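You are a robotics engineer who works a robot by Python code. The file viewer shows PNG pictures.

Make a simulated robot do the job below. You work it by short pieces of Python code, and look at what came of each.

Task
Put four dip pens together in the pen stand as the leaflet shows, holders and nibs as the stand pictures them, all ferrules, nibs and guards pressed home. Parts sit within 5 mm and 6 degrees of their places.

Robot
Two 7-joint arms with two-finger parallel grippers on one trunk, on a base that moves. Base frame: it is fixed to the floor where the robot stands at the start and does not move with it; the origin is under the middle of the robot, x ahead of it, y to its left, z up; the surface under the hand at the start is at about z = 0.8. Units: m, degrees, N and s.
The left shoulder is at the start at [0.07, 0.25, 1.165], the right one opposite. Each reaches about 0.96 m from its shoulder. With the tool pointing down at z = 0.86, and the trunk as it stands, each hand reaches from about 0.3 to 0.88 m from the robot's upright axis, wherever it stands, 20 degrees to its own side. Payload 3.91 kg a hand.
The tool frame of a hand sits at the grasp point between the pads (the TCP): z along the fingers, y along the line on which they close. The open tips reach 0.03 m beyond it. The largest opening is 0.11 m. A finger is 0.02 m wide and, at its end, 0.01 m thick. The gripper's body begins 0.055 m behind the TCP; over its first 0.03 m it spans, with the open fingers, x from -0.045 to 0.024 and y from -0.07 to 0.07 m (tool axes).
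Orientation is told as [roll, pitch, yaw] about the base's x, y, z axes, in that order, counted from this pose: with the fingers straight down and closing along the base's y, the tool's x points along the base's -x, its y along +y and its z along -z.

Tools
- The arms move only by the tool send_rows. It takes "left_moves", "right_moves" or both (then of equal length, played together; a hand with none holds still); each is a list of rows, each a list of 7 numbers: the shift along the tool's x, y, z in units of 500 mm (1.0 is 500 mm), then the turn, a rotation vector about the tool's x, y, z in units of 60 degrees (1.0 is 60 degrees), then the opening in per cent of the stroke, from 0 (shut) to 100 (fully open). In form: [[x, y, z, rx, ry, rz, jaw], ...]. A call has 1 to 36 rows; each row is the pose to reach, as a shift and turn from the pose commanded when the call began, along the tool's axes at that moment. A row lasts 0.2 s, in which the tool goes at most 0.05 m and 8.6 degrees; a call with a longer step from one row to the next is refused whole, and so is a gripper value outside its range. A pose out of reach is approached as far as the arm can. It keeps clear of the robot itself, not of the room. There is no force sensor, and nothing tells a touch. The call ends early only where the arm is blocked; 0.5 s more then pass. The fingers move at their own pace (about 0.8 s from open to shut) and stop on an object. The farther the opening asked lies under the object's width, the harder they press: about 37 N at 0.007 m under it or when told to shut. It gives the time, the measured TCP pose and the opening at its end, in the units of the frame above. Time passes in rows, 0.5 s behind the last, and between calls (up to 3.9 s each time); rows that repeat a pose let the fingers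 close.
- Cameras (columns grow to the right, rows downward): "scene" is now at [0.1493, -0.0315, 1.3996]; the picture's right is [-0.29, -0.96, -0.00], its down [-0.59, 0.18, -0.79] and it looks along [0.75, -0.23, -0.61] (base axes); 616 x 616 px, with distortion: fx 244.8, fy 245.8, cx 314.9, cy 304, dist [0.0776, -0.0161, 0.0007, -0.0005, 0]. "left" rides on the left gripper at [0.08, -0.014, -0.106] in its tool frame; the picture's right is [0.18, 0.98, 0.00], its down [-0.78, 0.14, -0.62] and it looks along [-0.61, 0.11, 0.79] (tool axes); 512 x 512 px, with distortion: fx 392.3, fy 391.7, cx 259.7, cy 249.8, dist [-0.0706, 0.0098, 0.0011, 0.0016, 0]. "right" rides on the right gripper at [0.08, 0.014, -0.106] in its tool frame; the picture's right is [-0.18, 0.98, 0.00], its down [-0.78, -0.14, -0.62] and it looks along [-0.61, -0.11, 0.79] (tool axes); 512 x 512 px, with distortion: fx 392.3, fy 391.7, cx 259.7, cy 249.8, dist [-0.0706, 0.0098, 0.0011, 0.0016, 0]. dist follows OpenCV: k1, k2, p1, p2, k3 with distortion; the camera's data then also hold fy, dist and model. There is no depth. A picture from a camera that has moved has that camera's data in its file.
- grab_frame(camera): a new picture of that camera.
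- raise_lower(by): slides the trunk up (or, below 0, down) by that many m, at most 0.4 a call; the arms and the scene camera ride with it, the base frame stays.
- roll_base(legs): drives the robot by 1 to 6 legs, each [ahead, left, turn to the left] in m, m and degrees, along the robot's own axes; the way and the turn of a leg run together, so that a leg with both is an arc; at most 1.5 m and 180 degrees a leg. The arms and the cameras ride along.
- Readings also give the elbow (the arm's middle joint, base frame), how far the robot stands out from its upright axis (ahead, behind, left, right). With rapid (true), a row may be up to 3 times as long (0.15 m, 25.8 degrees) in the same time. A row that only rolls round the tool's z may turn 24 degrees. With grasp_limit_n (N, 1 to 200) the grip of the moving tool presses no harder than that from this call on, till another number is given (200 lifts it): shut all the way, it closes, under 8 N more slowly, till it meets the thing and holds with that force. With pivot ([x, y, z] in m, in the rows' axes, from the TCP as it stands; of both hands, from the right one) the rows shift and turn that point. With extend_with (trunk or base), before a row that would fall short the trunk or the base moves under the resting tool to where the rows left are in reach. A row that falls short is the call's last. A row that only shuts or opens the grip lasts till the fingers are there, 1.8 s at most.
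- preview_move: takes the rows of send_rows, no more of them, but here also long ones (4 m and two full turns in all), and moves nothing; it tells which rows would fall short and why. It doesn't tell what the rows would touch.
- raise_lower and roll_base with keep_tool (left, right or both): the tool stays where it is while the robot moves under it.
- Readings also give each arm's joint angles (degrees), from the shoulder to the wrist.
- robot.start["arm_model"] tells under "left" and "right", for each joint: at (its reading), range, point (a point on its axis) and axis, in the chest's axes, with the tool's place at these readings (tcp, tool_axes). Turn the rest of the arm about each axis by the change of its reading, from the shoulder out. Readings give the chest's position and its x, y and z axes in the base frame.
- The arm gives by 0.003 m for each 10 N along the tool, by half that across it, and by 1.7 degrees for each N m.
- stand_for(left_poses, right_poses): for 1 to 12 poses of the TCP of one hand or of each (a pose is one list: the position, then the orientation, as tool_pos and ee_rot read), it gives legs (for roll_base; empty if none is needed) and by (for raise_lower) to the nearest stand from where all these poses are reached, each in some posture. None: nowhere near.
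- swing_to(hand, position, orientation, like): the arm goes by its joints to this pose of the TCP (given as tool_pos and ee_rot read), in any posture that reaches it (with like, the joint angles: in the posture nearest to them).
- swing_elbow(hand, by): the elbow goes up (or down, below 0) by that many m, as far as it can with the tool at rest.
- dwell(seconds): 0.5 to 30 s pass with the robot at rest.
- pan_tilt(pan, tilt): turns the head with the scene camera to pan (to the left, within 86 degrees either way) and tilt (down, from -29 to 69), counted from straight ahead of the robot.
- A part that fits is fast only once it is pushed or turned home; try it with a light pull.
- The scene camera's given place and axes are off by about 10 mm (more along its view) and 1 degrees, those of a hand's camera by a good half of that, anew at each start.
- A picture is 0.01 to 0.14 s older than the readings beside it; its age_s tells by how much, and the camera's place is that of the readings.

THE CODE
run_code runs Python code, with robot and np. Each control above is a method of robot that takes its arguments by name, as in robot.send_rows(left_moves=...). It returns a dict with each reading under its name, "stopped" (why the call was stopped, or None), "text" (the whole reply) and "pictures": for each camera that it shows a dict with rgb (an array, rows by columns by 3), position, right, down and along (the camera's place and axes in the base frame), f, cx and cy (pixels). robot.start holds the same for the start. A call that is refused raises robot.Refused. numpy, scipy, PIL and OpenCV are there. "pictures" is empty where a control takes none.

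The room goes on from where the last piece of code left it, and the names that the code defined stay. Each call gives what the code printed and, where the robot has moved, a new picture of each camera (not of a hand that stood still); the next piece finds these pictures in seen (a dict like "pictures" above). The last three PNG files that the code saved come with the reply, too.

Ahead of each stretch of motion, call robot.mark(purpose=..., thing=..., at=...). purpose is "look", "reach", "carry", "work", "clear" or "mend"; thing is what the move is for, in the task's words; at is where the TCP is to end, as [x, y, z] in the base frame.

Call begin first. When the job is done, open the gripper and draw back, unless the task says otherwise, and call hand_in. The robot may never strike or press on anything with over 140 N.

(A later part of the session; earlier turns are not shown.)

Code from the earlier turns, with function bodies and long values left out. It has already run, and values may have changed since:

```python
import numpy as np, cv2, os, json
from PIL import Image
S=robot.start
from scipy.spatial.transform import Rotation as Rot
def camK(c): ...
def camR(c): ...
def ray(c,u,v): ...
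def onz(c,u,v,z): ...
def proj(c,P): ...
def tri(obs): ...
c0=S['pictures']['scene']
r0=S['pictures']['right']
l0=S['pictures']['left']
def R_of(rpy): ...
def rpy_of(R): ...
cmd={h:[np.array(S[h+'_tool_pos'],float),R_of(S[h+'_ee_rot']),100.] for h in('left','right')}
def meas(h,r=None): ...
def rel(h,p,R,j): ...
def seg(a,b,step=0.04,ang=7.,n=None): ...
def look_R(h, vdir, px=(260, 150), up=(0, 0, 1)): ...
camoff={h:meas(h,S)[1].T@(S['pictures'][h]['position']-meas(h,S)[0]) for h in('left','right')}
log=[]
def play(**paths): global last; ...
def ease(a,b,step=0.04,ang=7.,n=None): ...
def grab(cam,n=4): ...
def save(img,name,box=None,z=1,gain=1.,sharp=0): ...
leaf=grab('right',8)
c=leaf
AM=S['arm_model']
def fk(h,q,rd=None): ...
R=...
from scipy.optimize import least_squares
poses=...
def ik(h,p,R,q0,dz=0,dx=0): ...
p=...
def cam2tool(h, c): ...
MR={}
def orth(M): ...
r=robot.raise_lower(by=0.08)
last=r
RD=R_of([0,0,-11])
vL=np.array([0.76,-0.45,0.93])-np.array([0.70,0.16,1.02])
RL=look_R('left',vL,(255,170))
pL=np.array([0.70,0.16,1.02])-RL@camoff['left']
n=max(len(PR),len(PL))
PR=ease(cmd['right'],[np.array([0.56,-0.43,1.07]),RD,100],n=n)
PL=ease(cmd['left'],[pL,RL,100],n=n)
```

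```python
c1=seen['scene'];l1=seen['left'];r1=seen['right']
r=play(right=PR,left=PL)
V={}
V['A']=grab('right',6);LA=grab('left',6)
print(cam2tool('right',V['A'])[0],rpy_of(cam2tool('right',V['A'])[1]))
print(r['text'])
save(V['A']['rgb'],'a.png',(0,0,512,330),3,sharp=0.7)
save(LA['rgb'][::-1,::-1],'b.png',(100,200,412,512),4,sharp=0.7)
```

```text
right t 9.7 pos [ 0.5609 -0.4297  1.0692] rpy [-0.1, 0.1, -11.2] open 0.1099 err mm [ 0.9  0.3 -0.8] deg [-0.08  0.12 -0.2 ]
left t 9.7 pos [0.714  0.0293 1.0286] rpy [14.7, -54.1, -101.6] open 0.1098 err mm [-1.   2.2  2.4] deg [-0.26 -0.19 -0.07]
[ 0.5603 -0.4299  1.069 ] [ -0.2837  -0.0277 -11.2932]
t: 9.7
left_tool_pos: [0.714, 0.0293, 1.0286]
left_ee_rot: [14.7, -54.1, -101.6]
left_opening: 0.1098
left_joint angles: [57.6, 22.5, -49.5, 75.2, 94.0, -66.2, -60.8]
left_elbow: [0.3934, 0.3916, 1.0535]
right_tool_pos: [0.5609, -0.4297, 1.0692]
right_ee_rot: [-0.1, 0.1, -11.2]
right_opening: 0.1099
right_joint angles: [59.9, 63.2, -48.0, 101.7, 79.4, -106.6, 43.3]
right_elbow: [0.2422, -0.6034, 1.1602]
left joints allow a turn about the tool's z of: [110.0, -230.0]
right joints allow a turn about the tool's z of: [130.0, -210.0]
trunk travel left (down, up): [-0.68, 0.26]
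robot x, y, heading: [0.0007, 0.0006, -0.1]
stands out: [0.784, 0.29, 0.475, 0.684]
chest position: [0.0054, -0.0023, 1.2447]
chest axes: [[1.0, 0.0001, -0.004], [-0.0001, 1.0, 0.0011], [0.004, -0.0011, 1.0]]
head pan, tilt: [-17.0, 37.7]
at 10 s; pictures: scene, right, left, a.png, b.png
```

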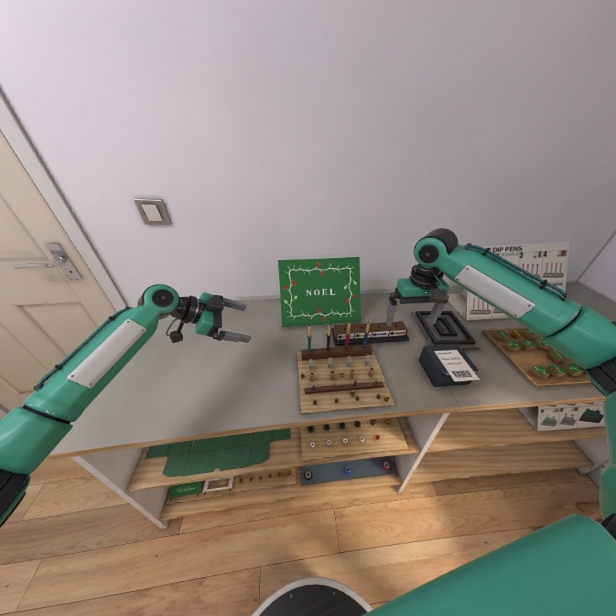

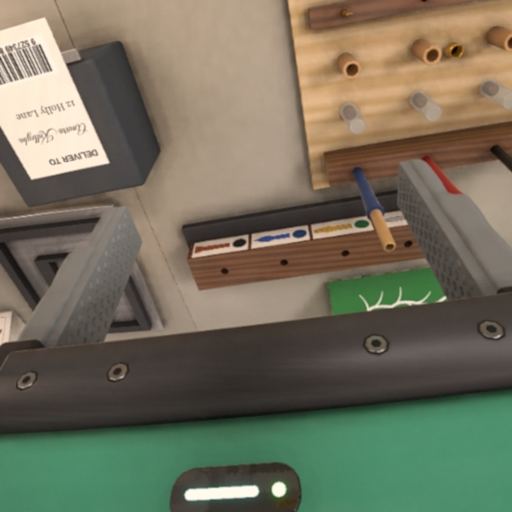

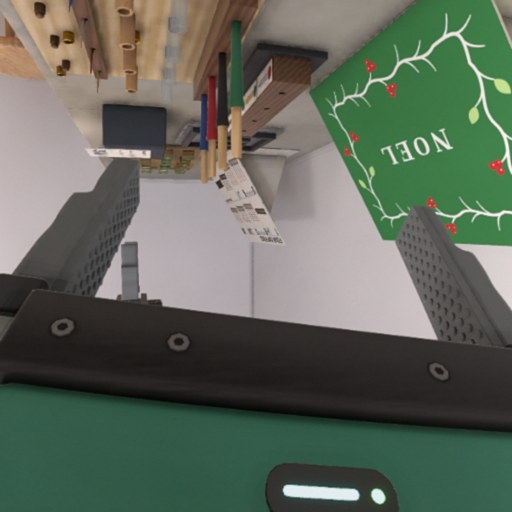

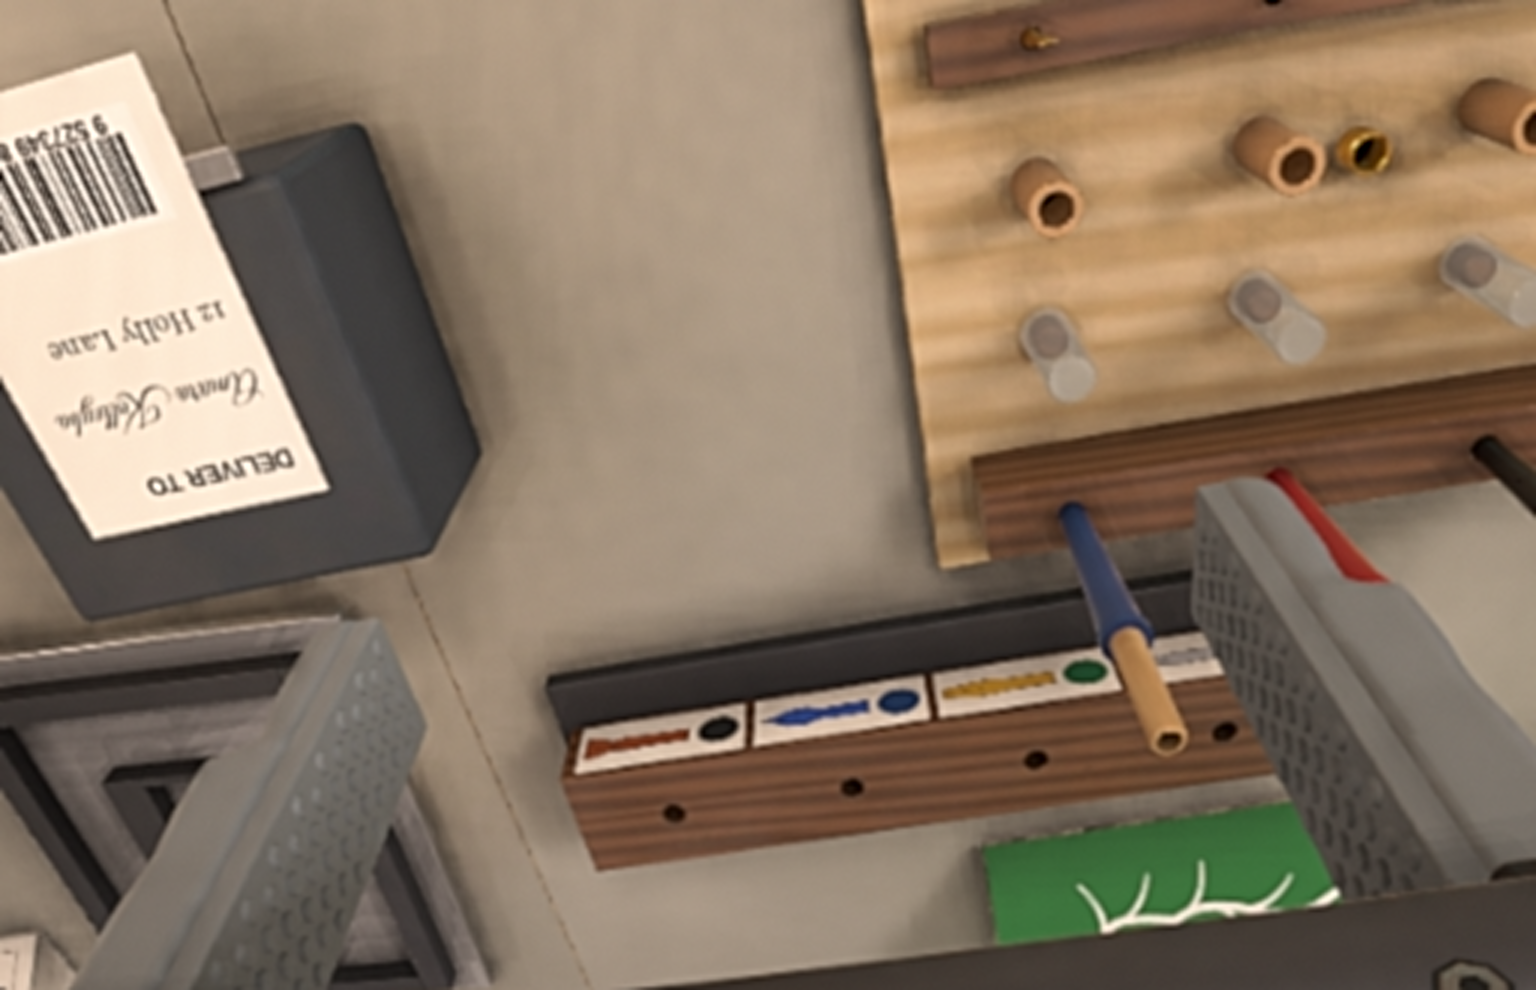

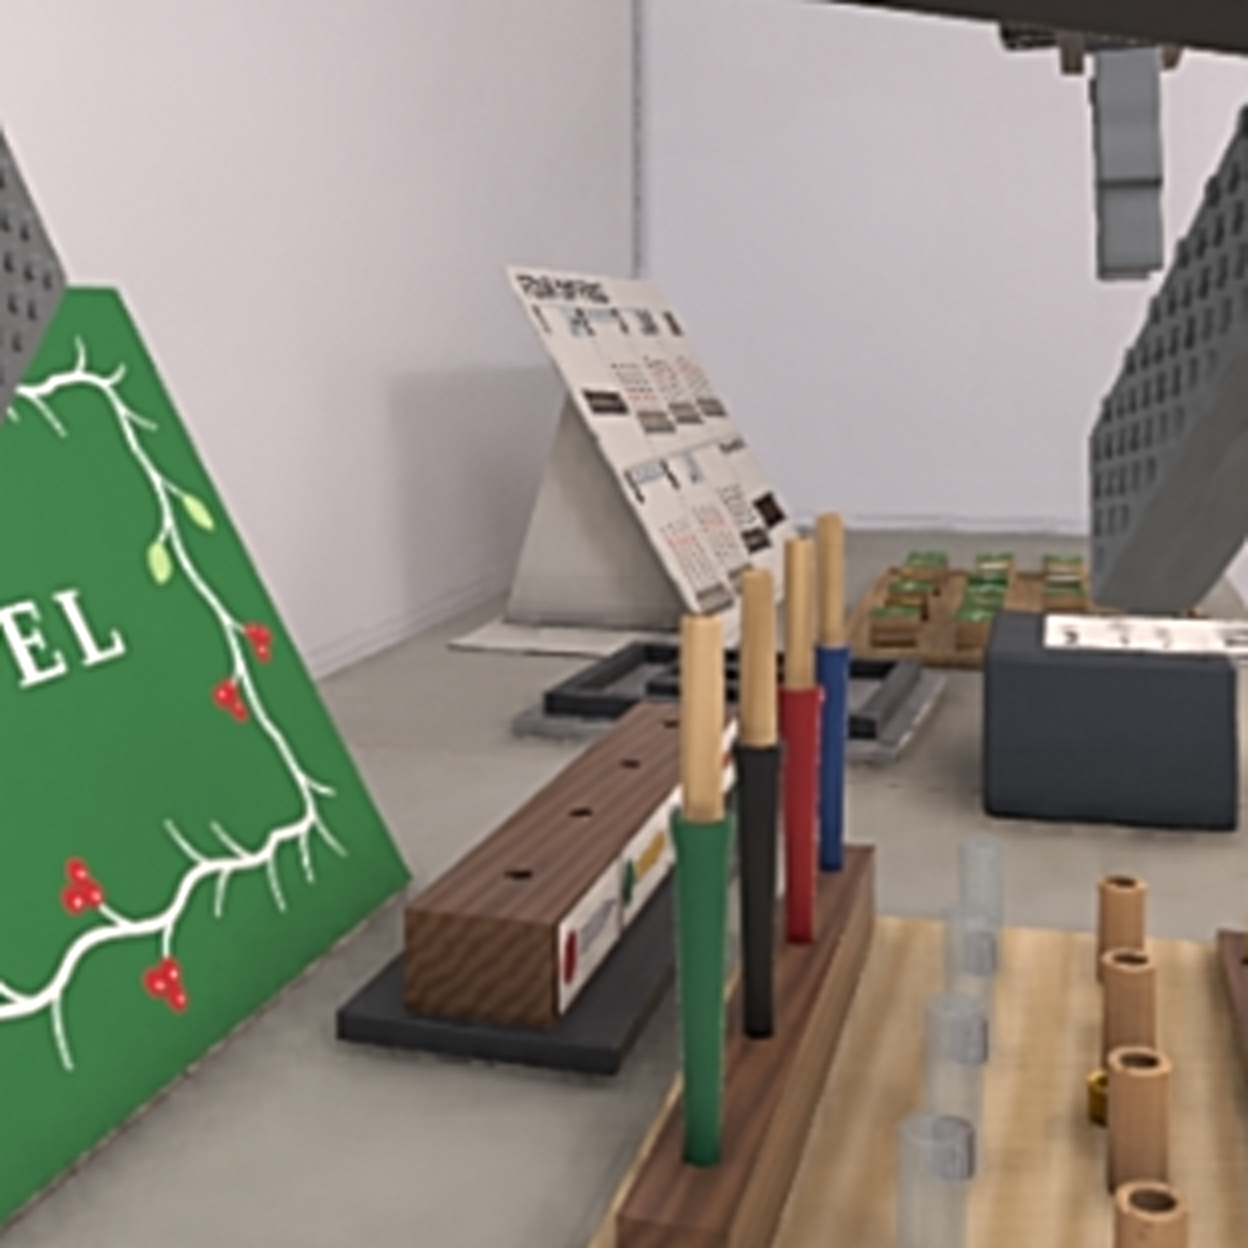

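```python
V['0']=dict(r0);V['0']['rgb']=r0['rgb'].astype(np.float32)
def blob(c,u,v,r=7,ch=None,frac=0.5,dark=True):
    im=c['rgb'].astype(np.float32);g=im.mean(2) if ch is None else im[...,ch]
    z=8
    for it in range(2):
        u0,v0=int(round(u))-r,int(round(v))-r
        w=cv2.resize(g[v0:v0+2*r+1,u0:u0+2*r+1],None,fx=z,fy=z,interpolation=cv2.INTER_CUBIC)
        if not dark:w=-w
        ys,xs=np.mgrid[:w.shape[0],:w.shape[1]];X=(xs+.5)/z-.5+u0;Y=(ys+.5)/z-.5+v0
        d=np.hypot(X-u,Y-v)
        lo=np.percentile(w[d<r*0.5],5);hi=np.median(w[(d>r*0.8)&(d<r)])
        m=((w<lo+(hi-lo)*frac)&(d<r)).astype(np.uint8)
        n,lab=cv2.connectedComponents(m)
        k=max(range(1,n),key=lambda k:((lab==k)&(d<r*0.5)).sum());m=lab==k
        u,v=X[m].mean(),Y[m].mean()
    ev=np.linalg.eigvalsh(np.cov(np.stack([X[m],Y[m]])))
    return u,v,4*np.sqrt(ev[1]),4*np.sqrt(ev[0])
hA=[blob(V['A'],*p) for p in [(408,243),(345,253),(284,262),(224,271)]]
h0=[None]+[blob(V['0'],*p,r=6) for p in [(396.5,301),(348,301),(298.5,301)]]
def Lpx(x,y,box=(100,200),z=4): return 511-((x+.5)/z-.5+box[0]),511-((y+.5)/z-.5+box[1])
hL=[blob(LA,*Lpx(*p),r=5) for p in [(518,874),(581,812),(630,763),(672,723)]]
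for i in range(4):
    print(i,np.round(hA[i],2),h0[i] and np.round(h0[i],2),np.round(hL[i],2))
    print('  A+L',tri([(V['A'],*hA[i][:2]),(LA,*hL[i][:2])]))
    if h0[i]: print('  A+0',tri([(V['A'],*hA[i][:2]),(V['0'],*h0[i][:2])]))
print('blue top',tri([(V['A'],389.3,246.3),(LA,*Lpx(830,517))]))
print('blue collar',tri([(V['A'],375.5,211),(LA,*Lpx(833,648))]))
print('blue foot',tri([(V['A'],357,170),(LA,*Lpx(831,868))]))
print('green top',tri([(l1,45,93),(LA,*Lpx(702,620))]))
```

```text
0 [407.78 243.38   8.27   5.77] None [281.49  92.76   6.33   2.36]
  A+L (array([ 0.7806, -0.3456,  0.8421]), [array([0.8, 3.7]), array([-2.3, -2.2])])
1 [344.9  252.77   7.57   5.32] [396.17 300.46   5.86   3.47] [266.22 108.28   5.34   1.97]
  A+L (array([ 0.7688, -0.4124,  0.8424]), [array([0.8, 4. ]), array([-2.3, -2.1])])
  A+0 (array([ 0.7613, -0.4121,  0.8455]), [array([-0.2,  0.8]), array([ 0.2, -0.6])])
2 [283.66 262.04   7.15   5.69] [347.51 300.64   5.53   3.85] [253.91 120.49   4.67   2.3 ]
  A+L (array([ 0.7569, -0.4791,  0.8424]), [array([0.8, 4.1]), array([-2.1, -1.9])])
  A+0 (array([ 0.7504, -0.4779,  0.8444]), [array([-0.1,  0.7]), array([ 0.2, -0.6])])
3 [224.25 270.64   7.     5.45] [298.26 300.54   5.46   3.78] [243.71 130.47   3.96   2.3 ]
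  A+L (array([ 0.7447, -0.546 ,  0.8424]), [array([0.8, 4.2]), array([-2.1, -1.8])])
  A+0 (array([ 0.7384, -0.5441,  0.844 ]), [array([-0.1,  0.7]), array([ 0.2, -0.5])])
blue top (array([ 0.6794, -0.377 ,  0.9554]), [array([1.1, 5.5]), array([-2.3, -2. ])])
blue collar (array([ 0.6781, -0.3767,  0.9113]), [array([0.9, 5.5]), array([-2.7, -2. ])])
blue foot (array([ 0.6787, -0.3774,  0.837 ]), [array([0.5, 4.7]), array([-2.9, -1.8])])
green top (array([ 0.7137, -0.1733,  0.9586]), [array([-0.2,  3.3]), array([-2.7, -1.1])])
at 10 s; pictures: none, as the robot has not moved
```

```python
LV={'0':l0,'1':l1,'A':LA}
def snap(name,n=5,left=True):
    V[name]=grab('right',n);V[name]['cmd']=[x.copy() if hasattr(x,'copy') else x for x in cmd['right']];V[name]['rd']={k:v for k,v in last.items() if k!='pictures'}
    if left: LV[name]=grab('left',n)
    p,R=cam2tool('right',V[name]);print(name,'camtool',p,'d',np.round((p-cmd['right'][0])*1000,2),np.round(rpy_of(R),2))
    return V[name]
def W(p,j,R=None): return [np.array(p,float),RD if R is None else R,j]
robot.mark(purpose='reach',thing='blue holder',at=[0.675,-0.376,0.955])
play(right=ease(cmd['right'],W([0.625,-0.372,1.04],70),0.03))
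snap('B')
play(right=ease(cmd['right'],W([0.675,-0.376,1.003],36),0.025))
snap('C')
save(V['B']['rgb'],'a.png',(0,0,512,330),3,sharp=0.7)
save(V['C']['rgb'],'b.png',(0,0,512,330),3,sharp=0.7)
save(LV['C']['rgb'][::-1,::-1],'c.png',(180,220,412,452),5,sharp=0.7)
```

```text
right t 11.1 pos [ 0.6262 -0.3718  1.039 ] rpy [-0.1, 0.1, -11.2] open 0.0769 err mm [ 1.2  0.2 -1. ] deg [-0.08  0.12 -0.2 ]
B camtool [ 0.6256 -0.3725  1.0393] d [ 0.65 -0.55 -0.72] [ -0.14  -0.11 -11.12]
right t 12.5 pos [ 0.6748 -0.3756  1.0031] rpy [0.1, -0.2, -11.2] open 0.0396 err mm [-0.2  0.4  0.1] deg [ 0.06 -0.22 -0.2 ]
C camtool [ 0.6754 -0.3753  1.0011] d [ 0.43  0.68 -1.92] [ -0.04  -0.19 -11.13]
at 13 s; pictures: scene, right, a.png, b.png, c.png
```

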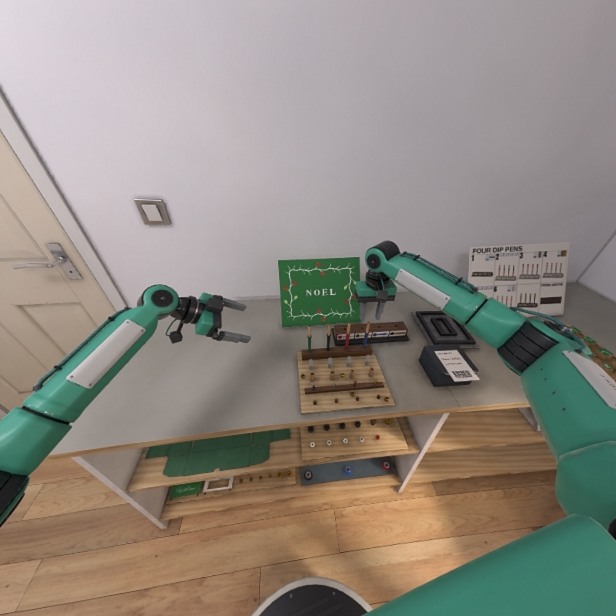

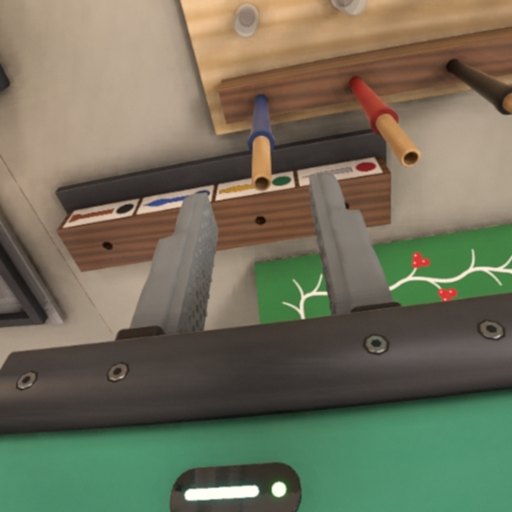

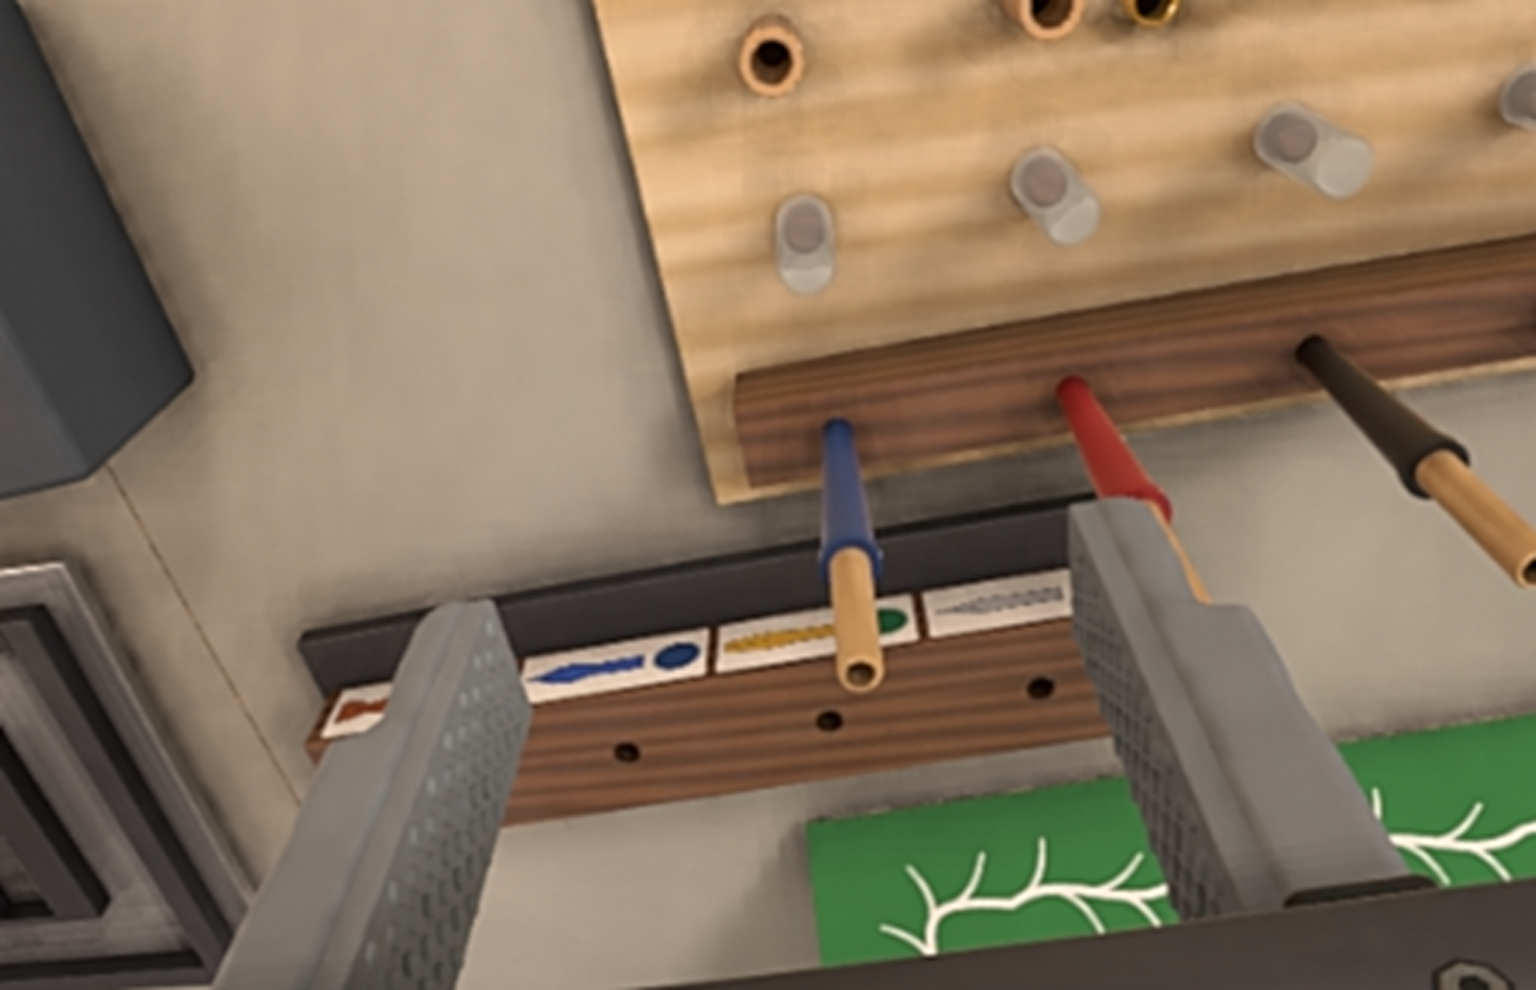

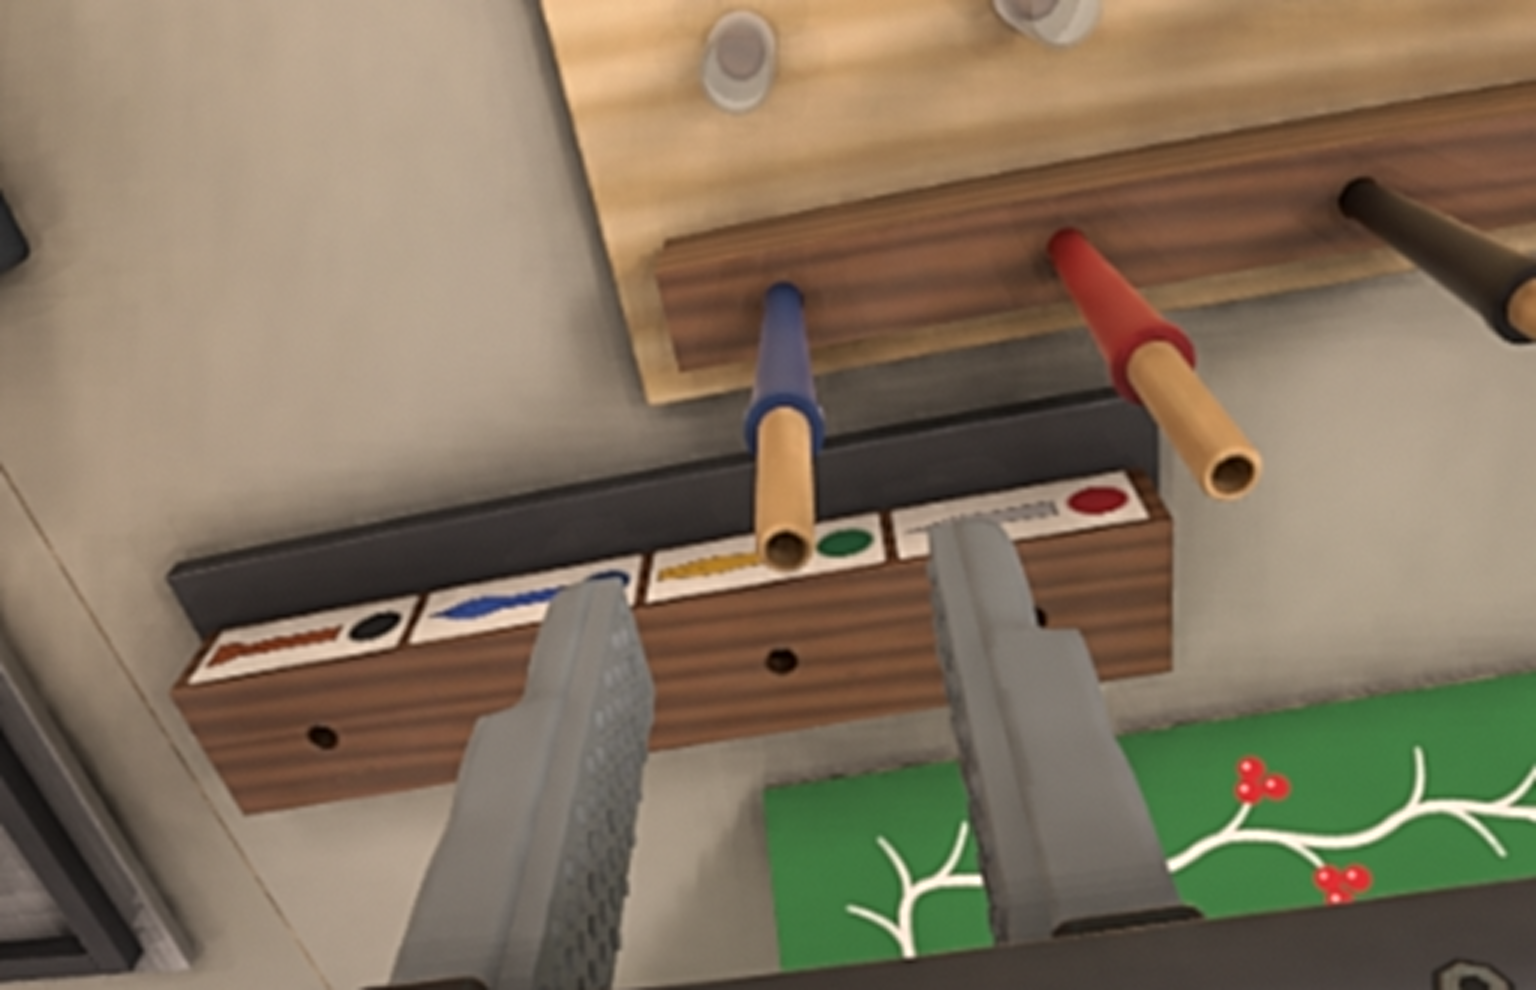

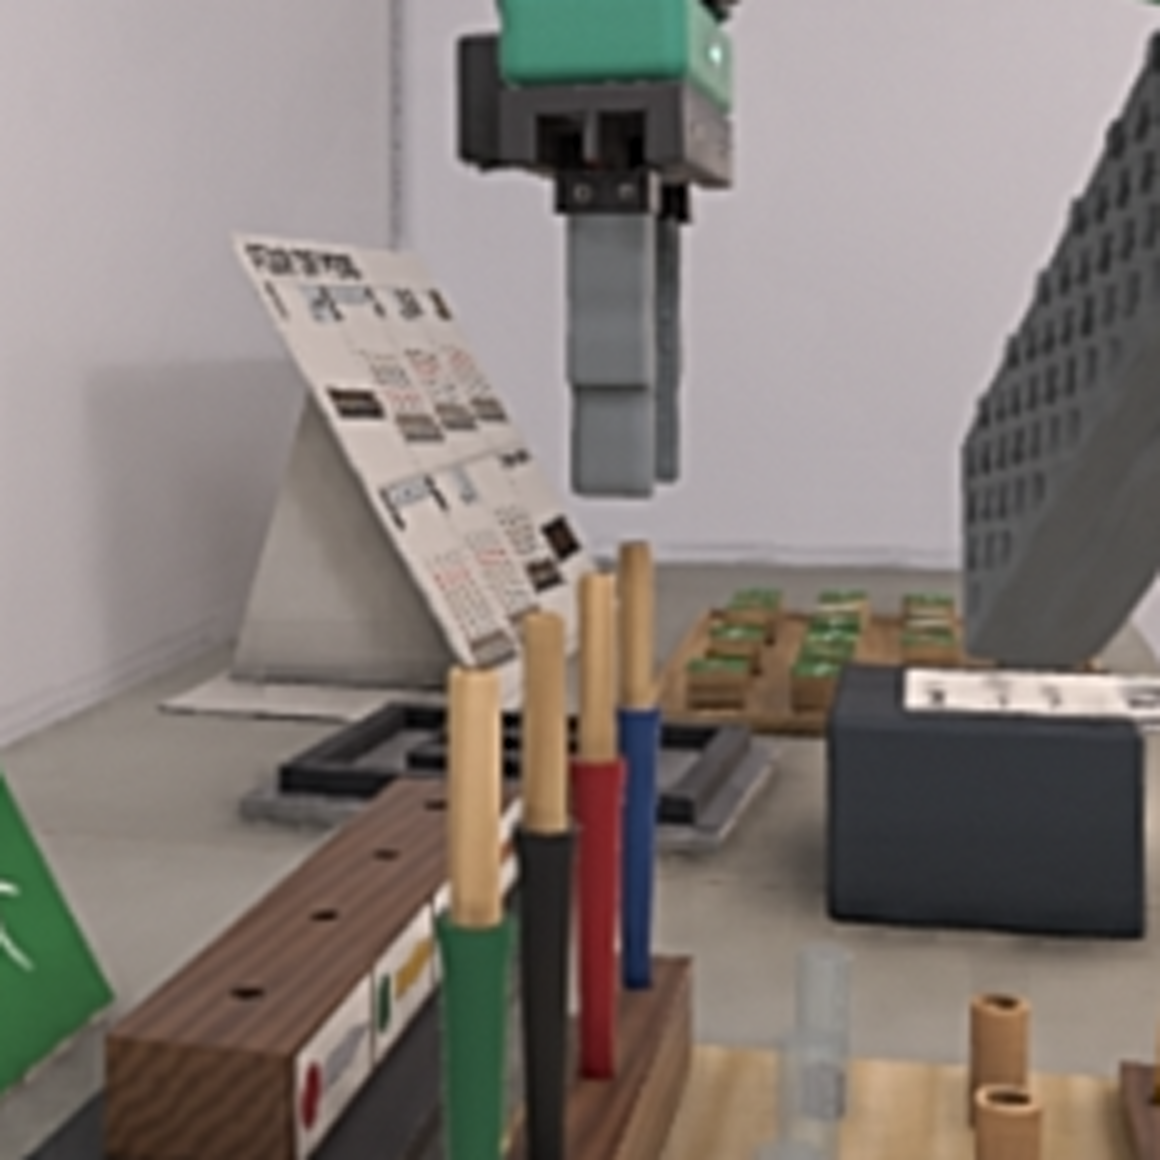

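```python
def cblob(c,u,v,r,col,frac=0.5):
    # blob of nearest colour
    im=c['rgb'].astype(np.float32);d=dict(c)
    col=im[int(round(v)),int(round(u))] if col is None else np.array(col)
    d['rgb']=np.repeat(np.linalg.norm(im-col,axis=2)[...,None],3,2)
    return blob(d,u,v,r,frac=frac)
OBS={}
def ob(name,view,u,v,r=None,s=0.3,col=False):
    c=V[view] if not view.startswith('L') else LV[view[1:]]
    if r:
        b=cblob(c,u,v,r,None) if col else blob(c,u,v,r)
        if np.hypot(b[0]-u,b[1]-v)>2.5: print('far',name,view,b)
        u,v=b[:2]
    OBS.setdefault(name,{})[view]=(u,v,s)
t3=lambda x,y:((x+.5)/3-.5,(y+.5)/3-.5)
t0=lambda x,y:((x+.5)/4-.5+256,(y+.5)/4-.5+50)
for i in range(4):
    ob('h%d'%i,'A',*hA[i][:2]);ob('h%d'%i,'LA',*hL[i][:2])
    if h0[i]: ob('h%d'%i,'0',*h0[i][:2])
ob('h0','B',*t3(1040,687),8);ob('h1','B',*t3(829,720),8);ob('h2','B',*t3(626,752),8)
ob('h1','C',*t3(781,661),9);ob('h3','C',*t3(323,737),9)
ob('dk','0',*t0(235,920),8);ob('db','0',*t0(432,921),8);ob('dg','0',*t0(627,921),8)
ob('dk','A',*t3(718,728),8);ob('db','A',*t3(898,700),8);ob('dg','A',*t3(1085,671),8)
ob('db','B',*t3(677,656),9);ob('dk','C',*t3(374,626),10);ob('dg','C',*t3(845,543),11);ob('dr','C',*t3(1097,500),12)
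ob('tb','A',*t3(1168,739),5);ob('tb','B',*t3(860,673),7);ob('tb','C',*t3(786,549),9)
ob('tr','C',*t3(1232,470),9)
ob('c3','0',*t0(768,508),6);ob('c3','A',*t3(1055,209),8);ob('c3','B',*t3(772,61),9)
ob('c2','0',*t0(994,511),6);ob('c2','A',*t3(1296,165),8)
ob('bBR','0',*t0(507,791),s=.7);ob('bBR','A',*t3(941,568),s=.7);ob('bBR','B',*t3(719,503),s=.7);ob('bBR','C',*t3(648,404),s=.7)
ob('sFR','0',*t0(49,840),s=1);ob('sFR','A',*t3(548,687),s=1);ob('sFR','B',*t3(301,643),s=1);ob('sFR','C',*t3(168,578),s=1)
ob('sBR','0',*t0(59,1050),s=.7);ob('sBR','A',*t3(597,869),s=.7);ob('sBR','C',*t3(245,813),s=.7)
ob('nR','A',*t3(983,846),s=1);ob('nR','B',*t3(808,823),s=1);ob('nR','C',*t3(765,788),s=1)
def show(view,name,box=(0,0,512,330),z=3,extra=None):
    c=V[view] if not view.startswith('L') else LV[view[1:]]
    im=np.clip(cv2.resize(c['rgb'].astype(np.float32)[box[1]:box[3],box[0]:box[2]],None,fx=z,fy=z,interpolation=cv2.INTER_CUBIC),0,255).astype(np.uint8).copy()
    for n,o in OBS.items():
        if view in o:
            x,y=(np.array(o[view][:2])+.5-box[:2])*z-.5
            cv2.drawMarker(im,(int(round(x)),int(round(y))),(0,255,255),cv2.MARKER_CROSS,9,1)
    Image.fromarray(im).save(name)
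for n,o in OBS.items():
    ob_=[(V[k],*x[:2]) for k,x in o.items() if k in V]
    if len(ob_)>1:
        P,res=tri(ob_);print(n,P,[k for k in o if k in V],[tuple(x) for x in res])
save(V['C']['rgb'],'a.png',(150,150,400,350),6,sharp=0.5,gain=1.2)
save(V['A']['rgb'],'b.png',(0,190,160,360),7,sharp=0.5,gain=1.2)
save(V['A']['rgb'],'c.png',(380,145,512,310),7,sharp=0.5,gain=1.2)
```

```text
h0 [ 0.7837 -0.3441  0.8326] ['A', 'B'] [(np.float64(-0.0), np.float64(0.1)), (np.float64(0.0), np.float64(-0.1))]
h1 [ 0.7656 -0.411   0.8406] ['A', '0', 'B', 'C'] [(np.float64(1.1), np.float64(0.6)), (np.float64(-0.0), np.float64(-1.0)), (np.float64(-0.3), np.float64(-0.0)), (np.float64(-0.8), np.float64(0.9))]
h2 [ 0.7534 -0.4778  0.8411] ['A', '0', 'B'] [(np.float64(0.8), np.float64(0.7)), (np.float64(-0.1), np.float64(-0.8)), (np.float64(-0.7), np.float64(0.3))]
h3 [ 0.7417 -0.5446  0.8397] ['A', '0', 'C'] [(np.float64(1.0), np.float64(0.4)), (np.float64(-0.1), np.float64(-1.0)), (np.float64(-1.0), np.float64(0.9))]
dk [ 0.7221 -0.5187  0.8237] ['0', 'A', 'C'] [(np.float64(-0.0), np.float64(-1.0)), (np.float64(0.9), np.float64(0.6)), (np.float64(-1.0), np.float64(0.8))]
db [ 0.7335 -0.4521  0.8253] ['0', 'A', 'B'] [(np.float64(-0.0), np.float64(-0.7)), (np.float64(0.8), np.float64(0.8)), (np.float64(-0.7), np.float64(0.1))]
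dg [ 0.7455 -0.3854  0.8253] ['0', 'A', 'C'] [(np.float64(0.0), np.float64(-0.9)), (np.float64(1.0), np.float64(0.7)), (np.float64(-1.1), np.float64(0.7))]
tb [ 0.6786 -0.3762  0.9503] ['A', 'B', 'C'] [(np.float64(0.2), np.float64(-0.1)), (np.float64(0.4), np.float64(-0.7)), (np.float64(-0.8), np.float64(1.1))]
c3 [ 0.5832 -0.3593  0.8389] ['0', 'A', 'B'] [(np.float64(0.0), np.float64(-0.6)), (np.float64(0.9), np.float64(0.9)), (np.float64(-0.9), np.float64(-0.1))]
c2 [ 0.5927 -0.2982  0.8434] ['0', 'A'] [(np.float64(0.2), np.float64(-0.2)), (np.float64(-0.2), np.float64(0.3))]
bBR [ 0.6974 -0.4223  0.8054] ['0', 'A', 'B', 'C'] [(np.float64(-0.1), np.float64(-0.7)), (np.float64(1.2), np.float64(0.4)), (np.float64(-0.5), np.float64(0.2)), (np.float64(-0.7), np.float64(0.4))]
sFR [ 0.6921 -0.5781  0.805 ] ['0', 'A', 'B', 'C'] [(np.float64(-0.2), np.float64(-0.2)), (np.float64(0.8), np.float64(0.3)), (np.float64(-0.5), np.float64(-0.3)), (np.float64(-0.1), np.float64(0.1))]
sBR [ 0.7587 -0.5861  0.8383] ['0', 'A', 'C'] [(np.float64(-0.1), np.float64(-1.2)), (np.float64(0.9), np.float64(0.6)), (np.float64(-1.0), np.float64(1.0))]
nR [ 0.8438 -0.4467  0.7924] ['A', 'B', 'C'] [(np.float64(0.2), np.float64(-0.2)), (np.float64(-0.3), np.float64(-0.6)), (np.float64(0.1), np.float64(1.0))]
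at 13 s; pictures: a.png, b.png, c.png
```

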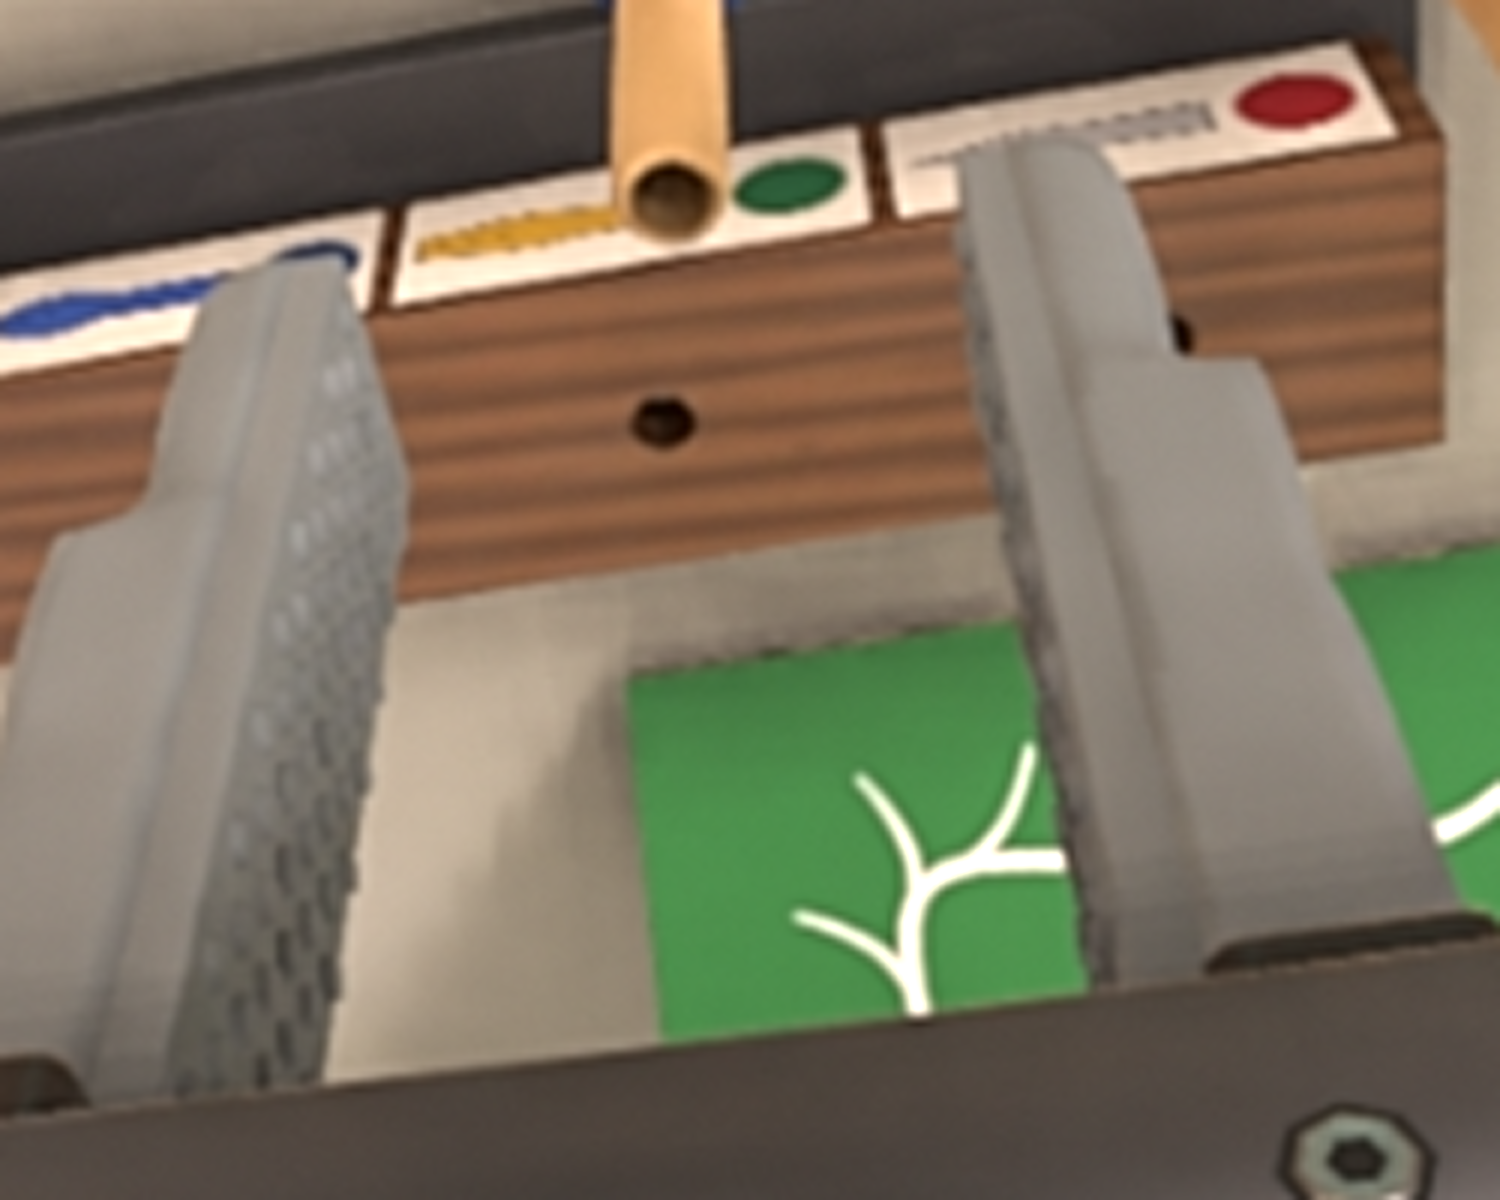

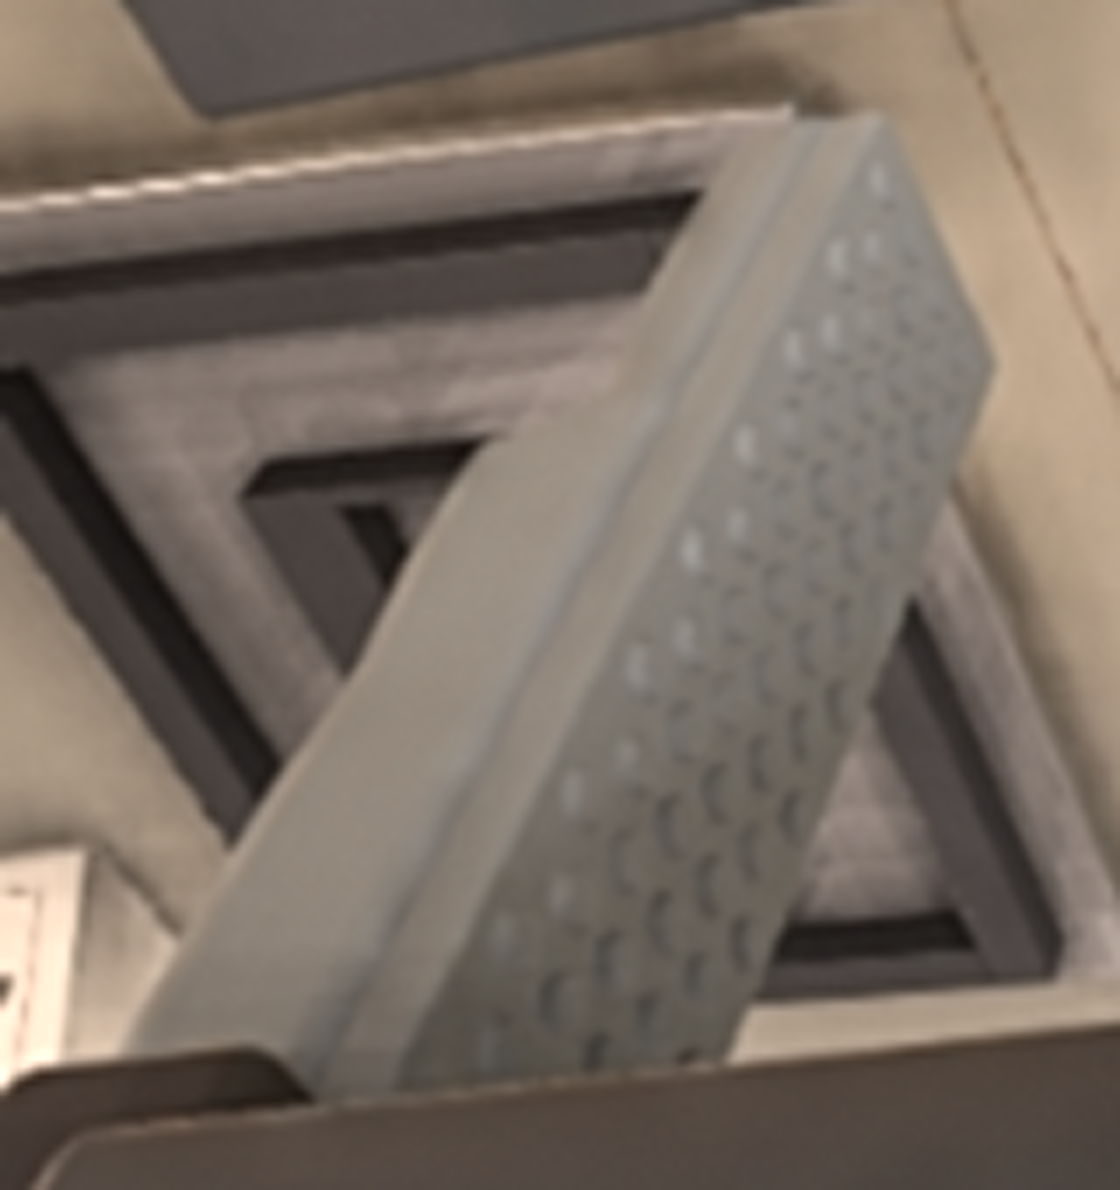

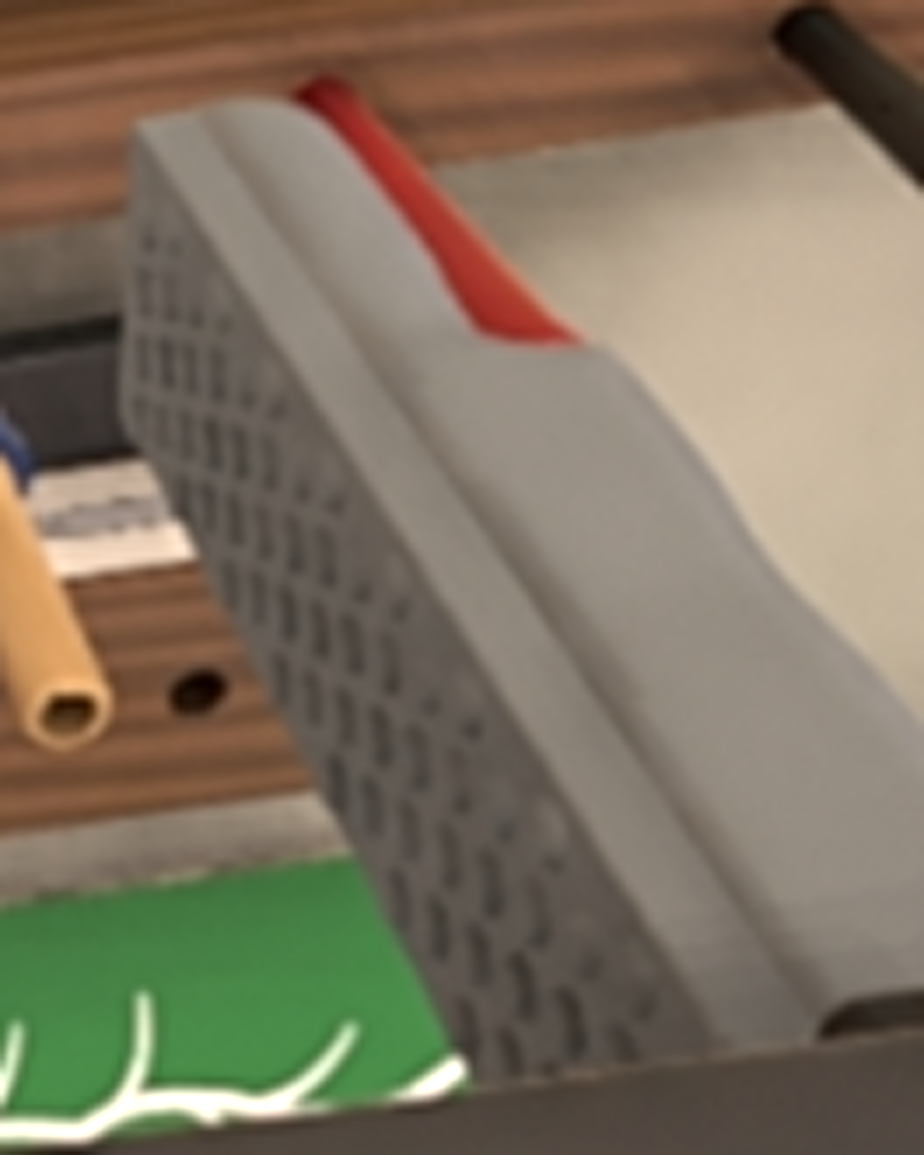

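```python
FING=[(0.1099,-1,1,125.7,206.0),(0.1099,-1,-1,142.0,241.7),(0.1099,1,1,398.6,162.4),(0.1099,1,-1,396.7,204.6),
(0.0396,-1,1,206.6,192.6),(0.0396,-1,-1,218.1,231.3),(0.0396,1,1,309.6,174.9),
(0.0769,-1,1,164.3,200),(0.0769,-1,-1,177,234.7),(0.0769,1,1,356,168.7),(0.0769,1,-1,357.3,209.7)]
V['0']['rd']={k:v for k,v in S.items() if k!='pictures'}
V['A']['rd']=log[1];V['A']['cmd']=W([0.56,-0.43,1.07],100)
KK=camK(r0);DD=np.array(r0['dist'],float)
def pj(Q):
    x=Q[...,0]/Q[...,2];y=Q[...,1]/Q[...,2];r2=x*x+y*y;k=1+DD[0]*r2+DD[1]*r2*r2
    xd=x*k+2*DD[2]*x*y+DD[3]*(r2+2*x*x);yd=y*k+DD[2]*(r2+2*y*y)+2*DD[3]*x*y
    return np.stack([KK[0,0]*xd+KK[0,2],KK[1,1]*yd+KK[1,2]],-1)
rv=lambda a:Rot.from_rotvec(a).as_matrix()
lg=lambda M:Rot.from_matrix(M).as_rotvec()
OFF=np.array([0.08,0.014,-0.106])
PT={};CAM={};TOOL={}
def BA(views=None,verbose=True,extra=None):
    global MOUNT,TC,LC,FW
    views=views or [k for k in V if any(k in o for o in OBS.values())]
    names=[n for n,o in OBS.items() if sum(k in views or k=='LA' for k in o)>1]
    P0=[]
    for n in names:
        P0.append(PT[n] if n in PT else tri([((V[k] if k!='LA' else LA),*x[:2]) for k,x in OBS[n].items() if k in views or k=='LA'])[0])
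    P0=np.array(P0);base={k:cam2tool('right',V[k]) for k in views}
    nv=len(views);RLA=camR(LA)
    idx={k:([i for i,n in enumerate(names) if k in OBS[n]],np.array([OBS[n][k] for n in names if k in OBS[n]])) for k in views+['LA']}
    F=np.array(FING);piv=np.array([0.7,-0.4,1.0])
    def unpack(x):
        x=x*1e-3
        m=(OFF+x[:3],MR['right']@rv(x[3:6]));T=(x[6:9],rv(x[9:12]));L=(LA['position']+x[12:15],rv(x[15:18])@RLA)
        tp={k:(base[k][0]+x[20+6*i:23+6*i],rv(x[23+6*i:26+6*i])@base[k][1]) for i,k in enumerate(views)}
        return m,T,L,0.009+x[18],x[19],tp,P0+x[20+6*nv:].reshape(-1,3)
    def f(x):
        m,T,L,w,dop,tp,P=unpack(x);r=[x[:3]/4,x[3:6]/8,x[6:9]/1.5,x[9:12]/3,x[12:15]/5,x[15:18]/10,[x[18]/1,x[19]/0.7]]
        for i,k in enumerate(views):
            p,R=tp[k];r+= [x[20+6*i:23+6*i]/0.8,x[23+6*i:26+6*i]/2.0]
            pm,Rm=meas('right',V[k]['rd']);r+=[(p-pm)/0.0008,lg(R@Rm.T)/0.002]
            if 'cmd' in V[k]:
                pc,Rc=V[k]['cmd'][:2];r+=[(p-(T[1]@(pc-piv)+piv+T[0]))/0.0005,lg(R@(T[1]@Rc).T)/0.0015]
            ii,o=idx[k]
            if len(ii): r.append(((pj((P[ii]-(p+R@m[0]))@(R@m[1]))-o[:,:2])/o[:,2:]).ravel())
        ii,o=idx['LA'];r.append(((pj((P[ii]-L[0])@L[1])-o[:,:2])/o[:,2:]).ravel())
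        Q=np.stack([F[:,2]*w,F[:,1]*(F[:,0]/2+dop),0.03+0*F[:,0]],1)
        r.append(((pj((Q-m[0])@m[1])-F[:,3:])/0.7).ravel())
        D=dict(zip(names,P))
        r.append([(D['h%d'%i][2]-D['h0'][2])/0.0002 for i in(1,2,3)]);r.append((D['h0']-2*D['h1']+D['h2'])/0.0001);r.append((D['h1']-2*D['h2']+D['h3'])/0.0001)
        if extra: r.append(extra(D))
        return np.concatenate([np.ravel(a) for a in r])
    s=least_squares(f,np.zeros(20+6*nv+3*len(names)),loss='soft_l1',f_scale=2,diff_step=None,x_scale=1.0)
    m,T,L,w,dop,tp,P=unpack(s.x);MOUNT=m;TC=(T[0],T[1],piv);FW=w
    LC=dict(LA);LC.update(position=L[0],right=L[1][:,0],down=L[1][:,1],along=L[1][:,2])
    cov=np.linalg.inv(s.jac.T@s.jac);sd=np.sqrt(np.diag(cov))
    PT.update(zip(names,P))
    for k in views:
        p,R=tp[k];TOOL[k]=(p,R);CAM[k]=mkcam(V[k],p,R)
    if verbose:
        print('rms',np.sqrt(np.mean(s.fun**2)),'mount',s.x[:6].round(2),'sd',sd[:6].round(2),'T',s.x[6:12].round(2),'w,dop',w,dop)
        for i,k in enumerate(views):
            p,R=tp[k];ii,o=idx[k];e=proj(CAM[k],P[ii])-o[:,:2]
            print(k,'vs cam',s.x[20+6*i:26+6*i].round(1),'vs rd',((p-meas('right',V[k]['rd'])[0])*1e3).round(1),'vs cmd',(np.r_[p-V[k]['cmd'][0],lg(R@V[k]['cmd'][1].T)]*1e3).round(1) if 'cmd' in V[k] else '','px',np.abs(e).max().round(2))
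        for j,n in enumerate(names): print(n,P[j],sd[20+6*nv+3*j:23+6*nv+3*j].round(1))
        Q=np.stack([F[:,2]*w,F[:,1]*(F[:,0]/2+dop),0.03+0*F[:,0]],1);print('fing',(pj((Q-m[0])@m[1])-F[:,3:]).round(1).tolist())
def mkcam(c,p,R):
    d=dict(c);M=R@MOUNT[1];d.update(position=p+R@MOUNT[0],right=M[:,0],down=M[:,1],along=M[:,2]);return d
BA()
```

```text
rms 0.507695711019794 mount [ 3.6   0.49 -4.1   1.31 -1.13 -2.12] sd [0.75 0.47 0.98 3.79 2.56 1.85] T [ 0.55 -0.07 -0.65 -1.38 -0.6  -2.82] w,dop 0.009591230411405369 0.000980536388667164
A vs cam [ 0.4  0.2  0.4  2.9 -0.5  1.5] vs rd [-0.3 -0.   0.2] vs cmd [ 0.6  0.3 -0.6 -2.1 -0.1 -3.7] px 0.29
0 vs cam [-1.1  0.6 -0.5  0.2  0.4  0.4] vs rd [ 0.8 -0.7 -0.2] vs cmd  px 0.91
B vs cam [ 0.   0.4  0.   0.4  1.3 -1.2] vs rd [-0.5 -0.3  0.3] vs cmd [ 0.7 -0.1 -0.7 -2.3 -0.1 -3.3] px 0.52
C vs cam [-0.1 -0.2  1.   1.2  0.8 -0.3] vs rd [ 0.6  0.  -1.1] vs cmd [ 0.4  0.4 -1.  -0.2 -2.4 -2.5] px 0.64
h0 [ 0.7747 -0.3429  0.8427] [1.1 0.8 1.6]
h1 [ 0.7625 -0.4098  0.8427] [1.1 0.7 1.6]
h2 [ 0.7504 -0.4767  0.8427] [1.1 0.8 1.6]
h3 [ 0.7382 -0.5437  0.8427] [1.1 0.9 1.6]
dk [ 0.7185 -0.5179  0.8265] [1.1 0.9 1.6]
db [ 0.7307 -0.4509  0.8266] [1.2 0.8 1.8]
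dg [ 0.7428 -0.384   0.8265] [1.2 0.8 1.9]
tb [ 0.674  -0.3748  0.9559] [0.9 0.5 1.5]
c3 [ 0.5797 -0.3577  0.8395] [0.9 0.6 1.5]
c2 [ 0.5913 -0.2937  0.8395] [1.1 0.9 2.2]
bBR [ 0.694  -0.4214  0.8074] [1.3 0.9 2.3]
sFR [ 0.6881 -0.5773  0.8085] [1.5 1.6 2.5]
sBR [ 0.755  -0.5852  0.8414] [1.6 1.3 2.1]
nR [ 0.8344 -0.4437  0.8025] [5.7 2.1 6.9]
fing [[0.4, -0.2], [0.1, 0.1], [-0.0, -0.1], [0.4, -0.6], [0.2, -0.2], [-0.0, -1.0], [-0.9, 1.2], [-1.0, -0.4], [0.2, 1.8], [0.1, 0.1], [0.2, 0.0]]
at 13 s; pictures: none, as the robot has not moved
```

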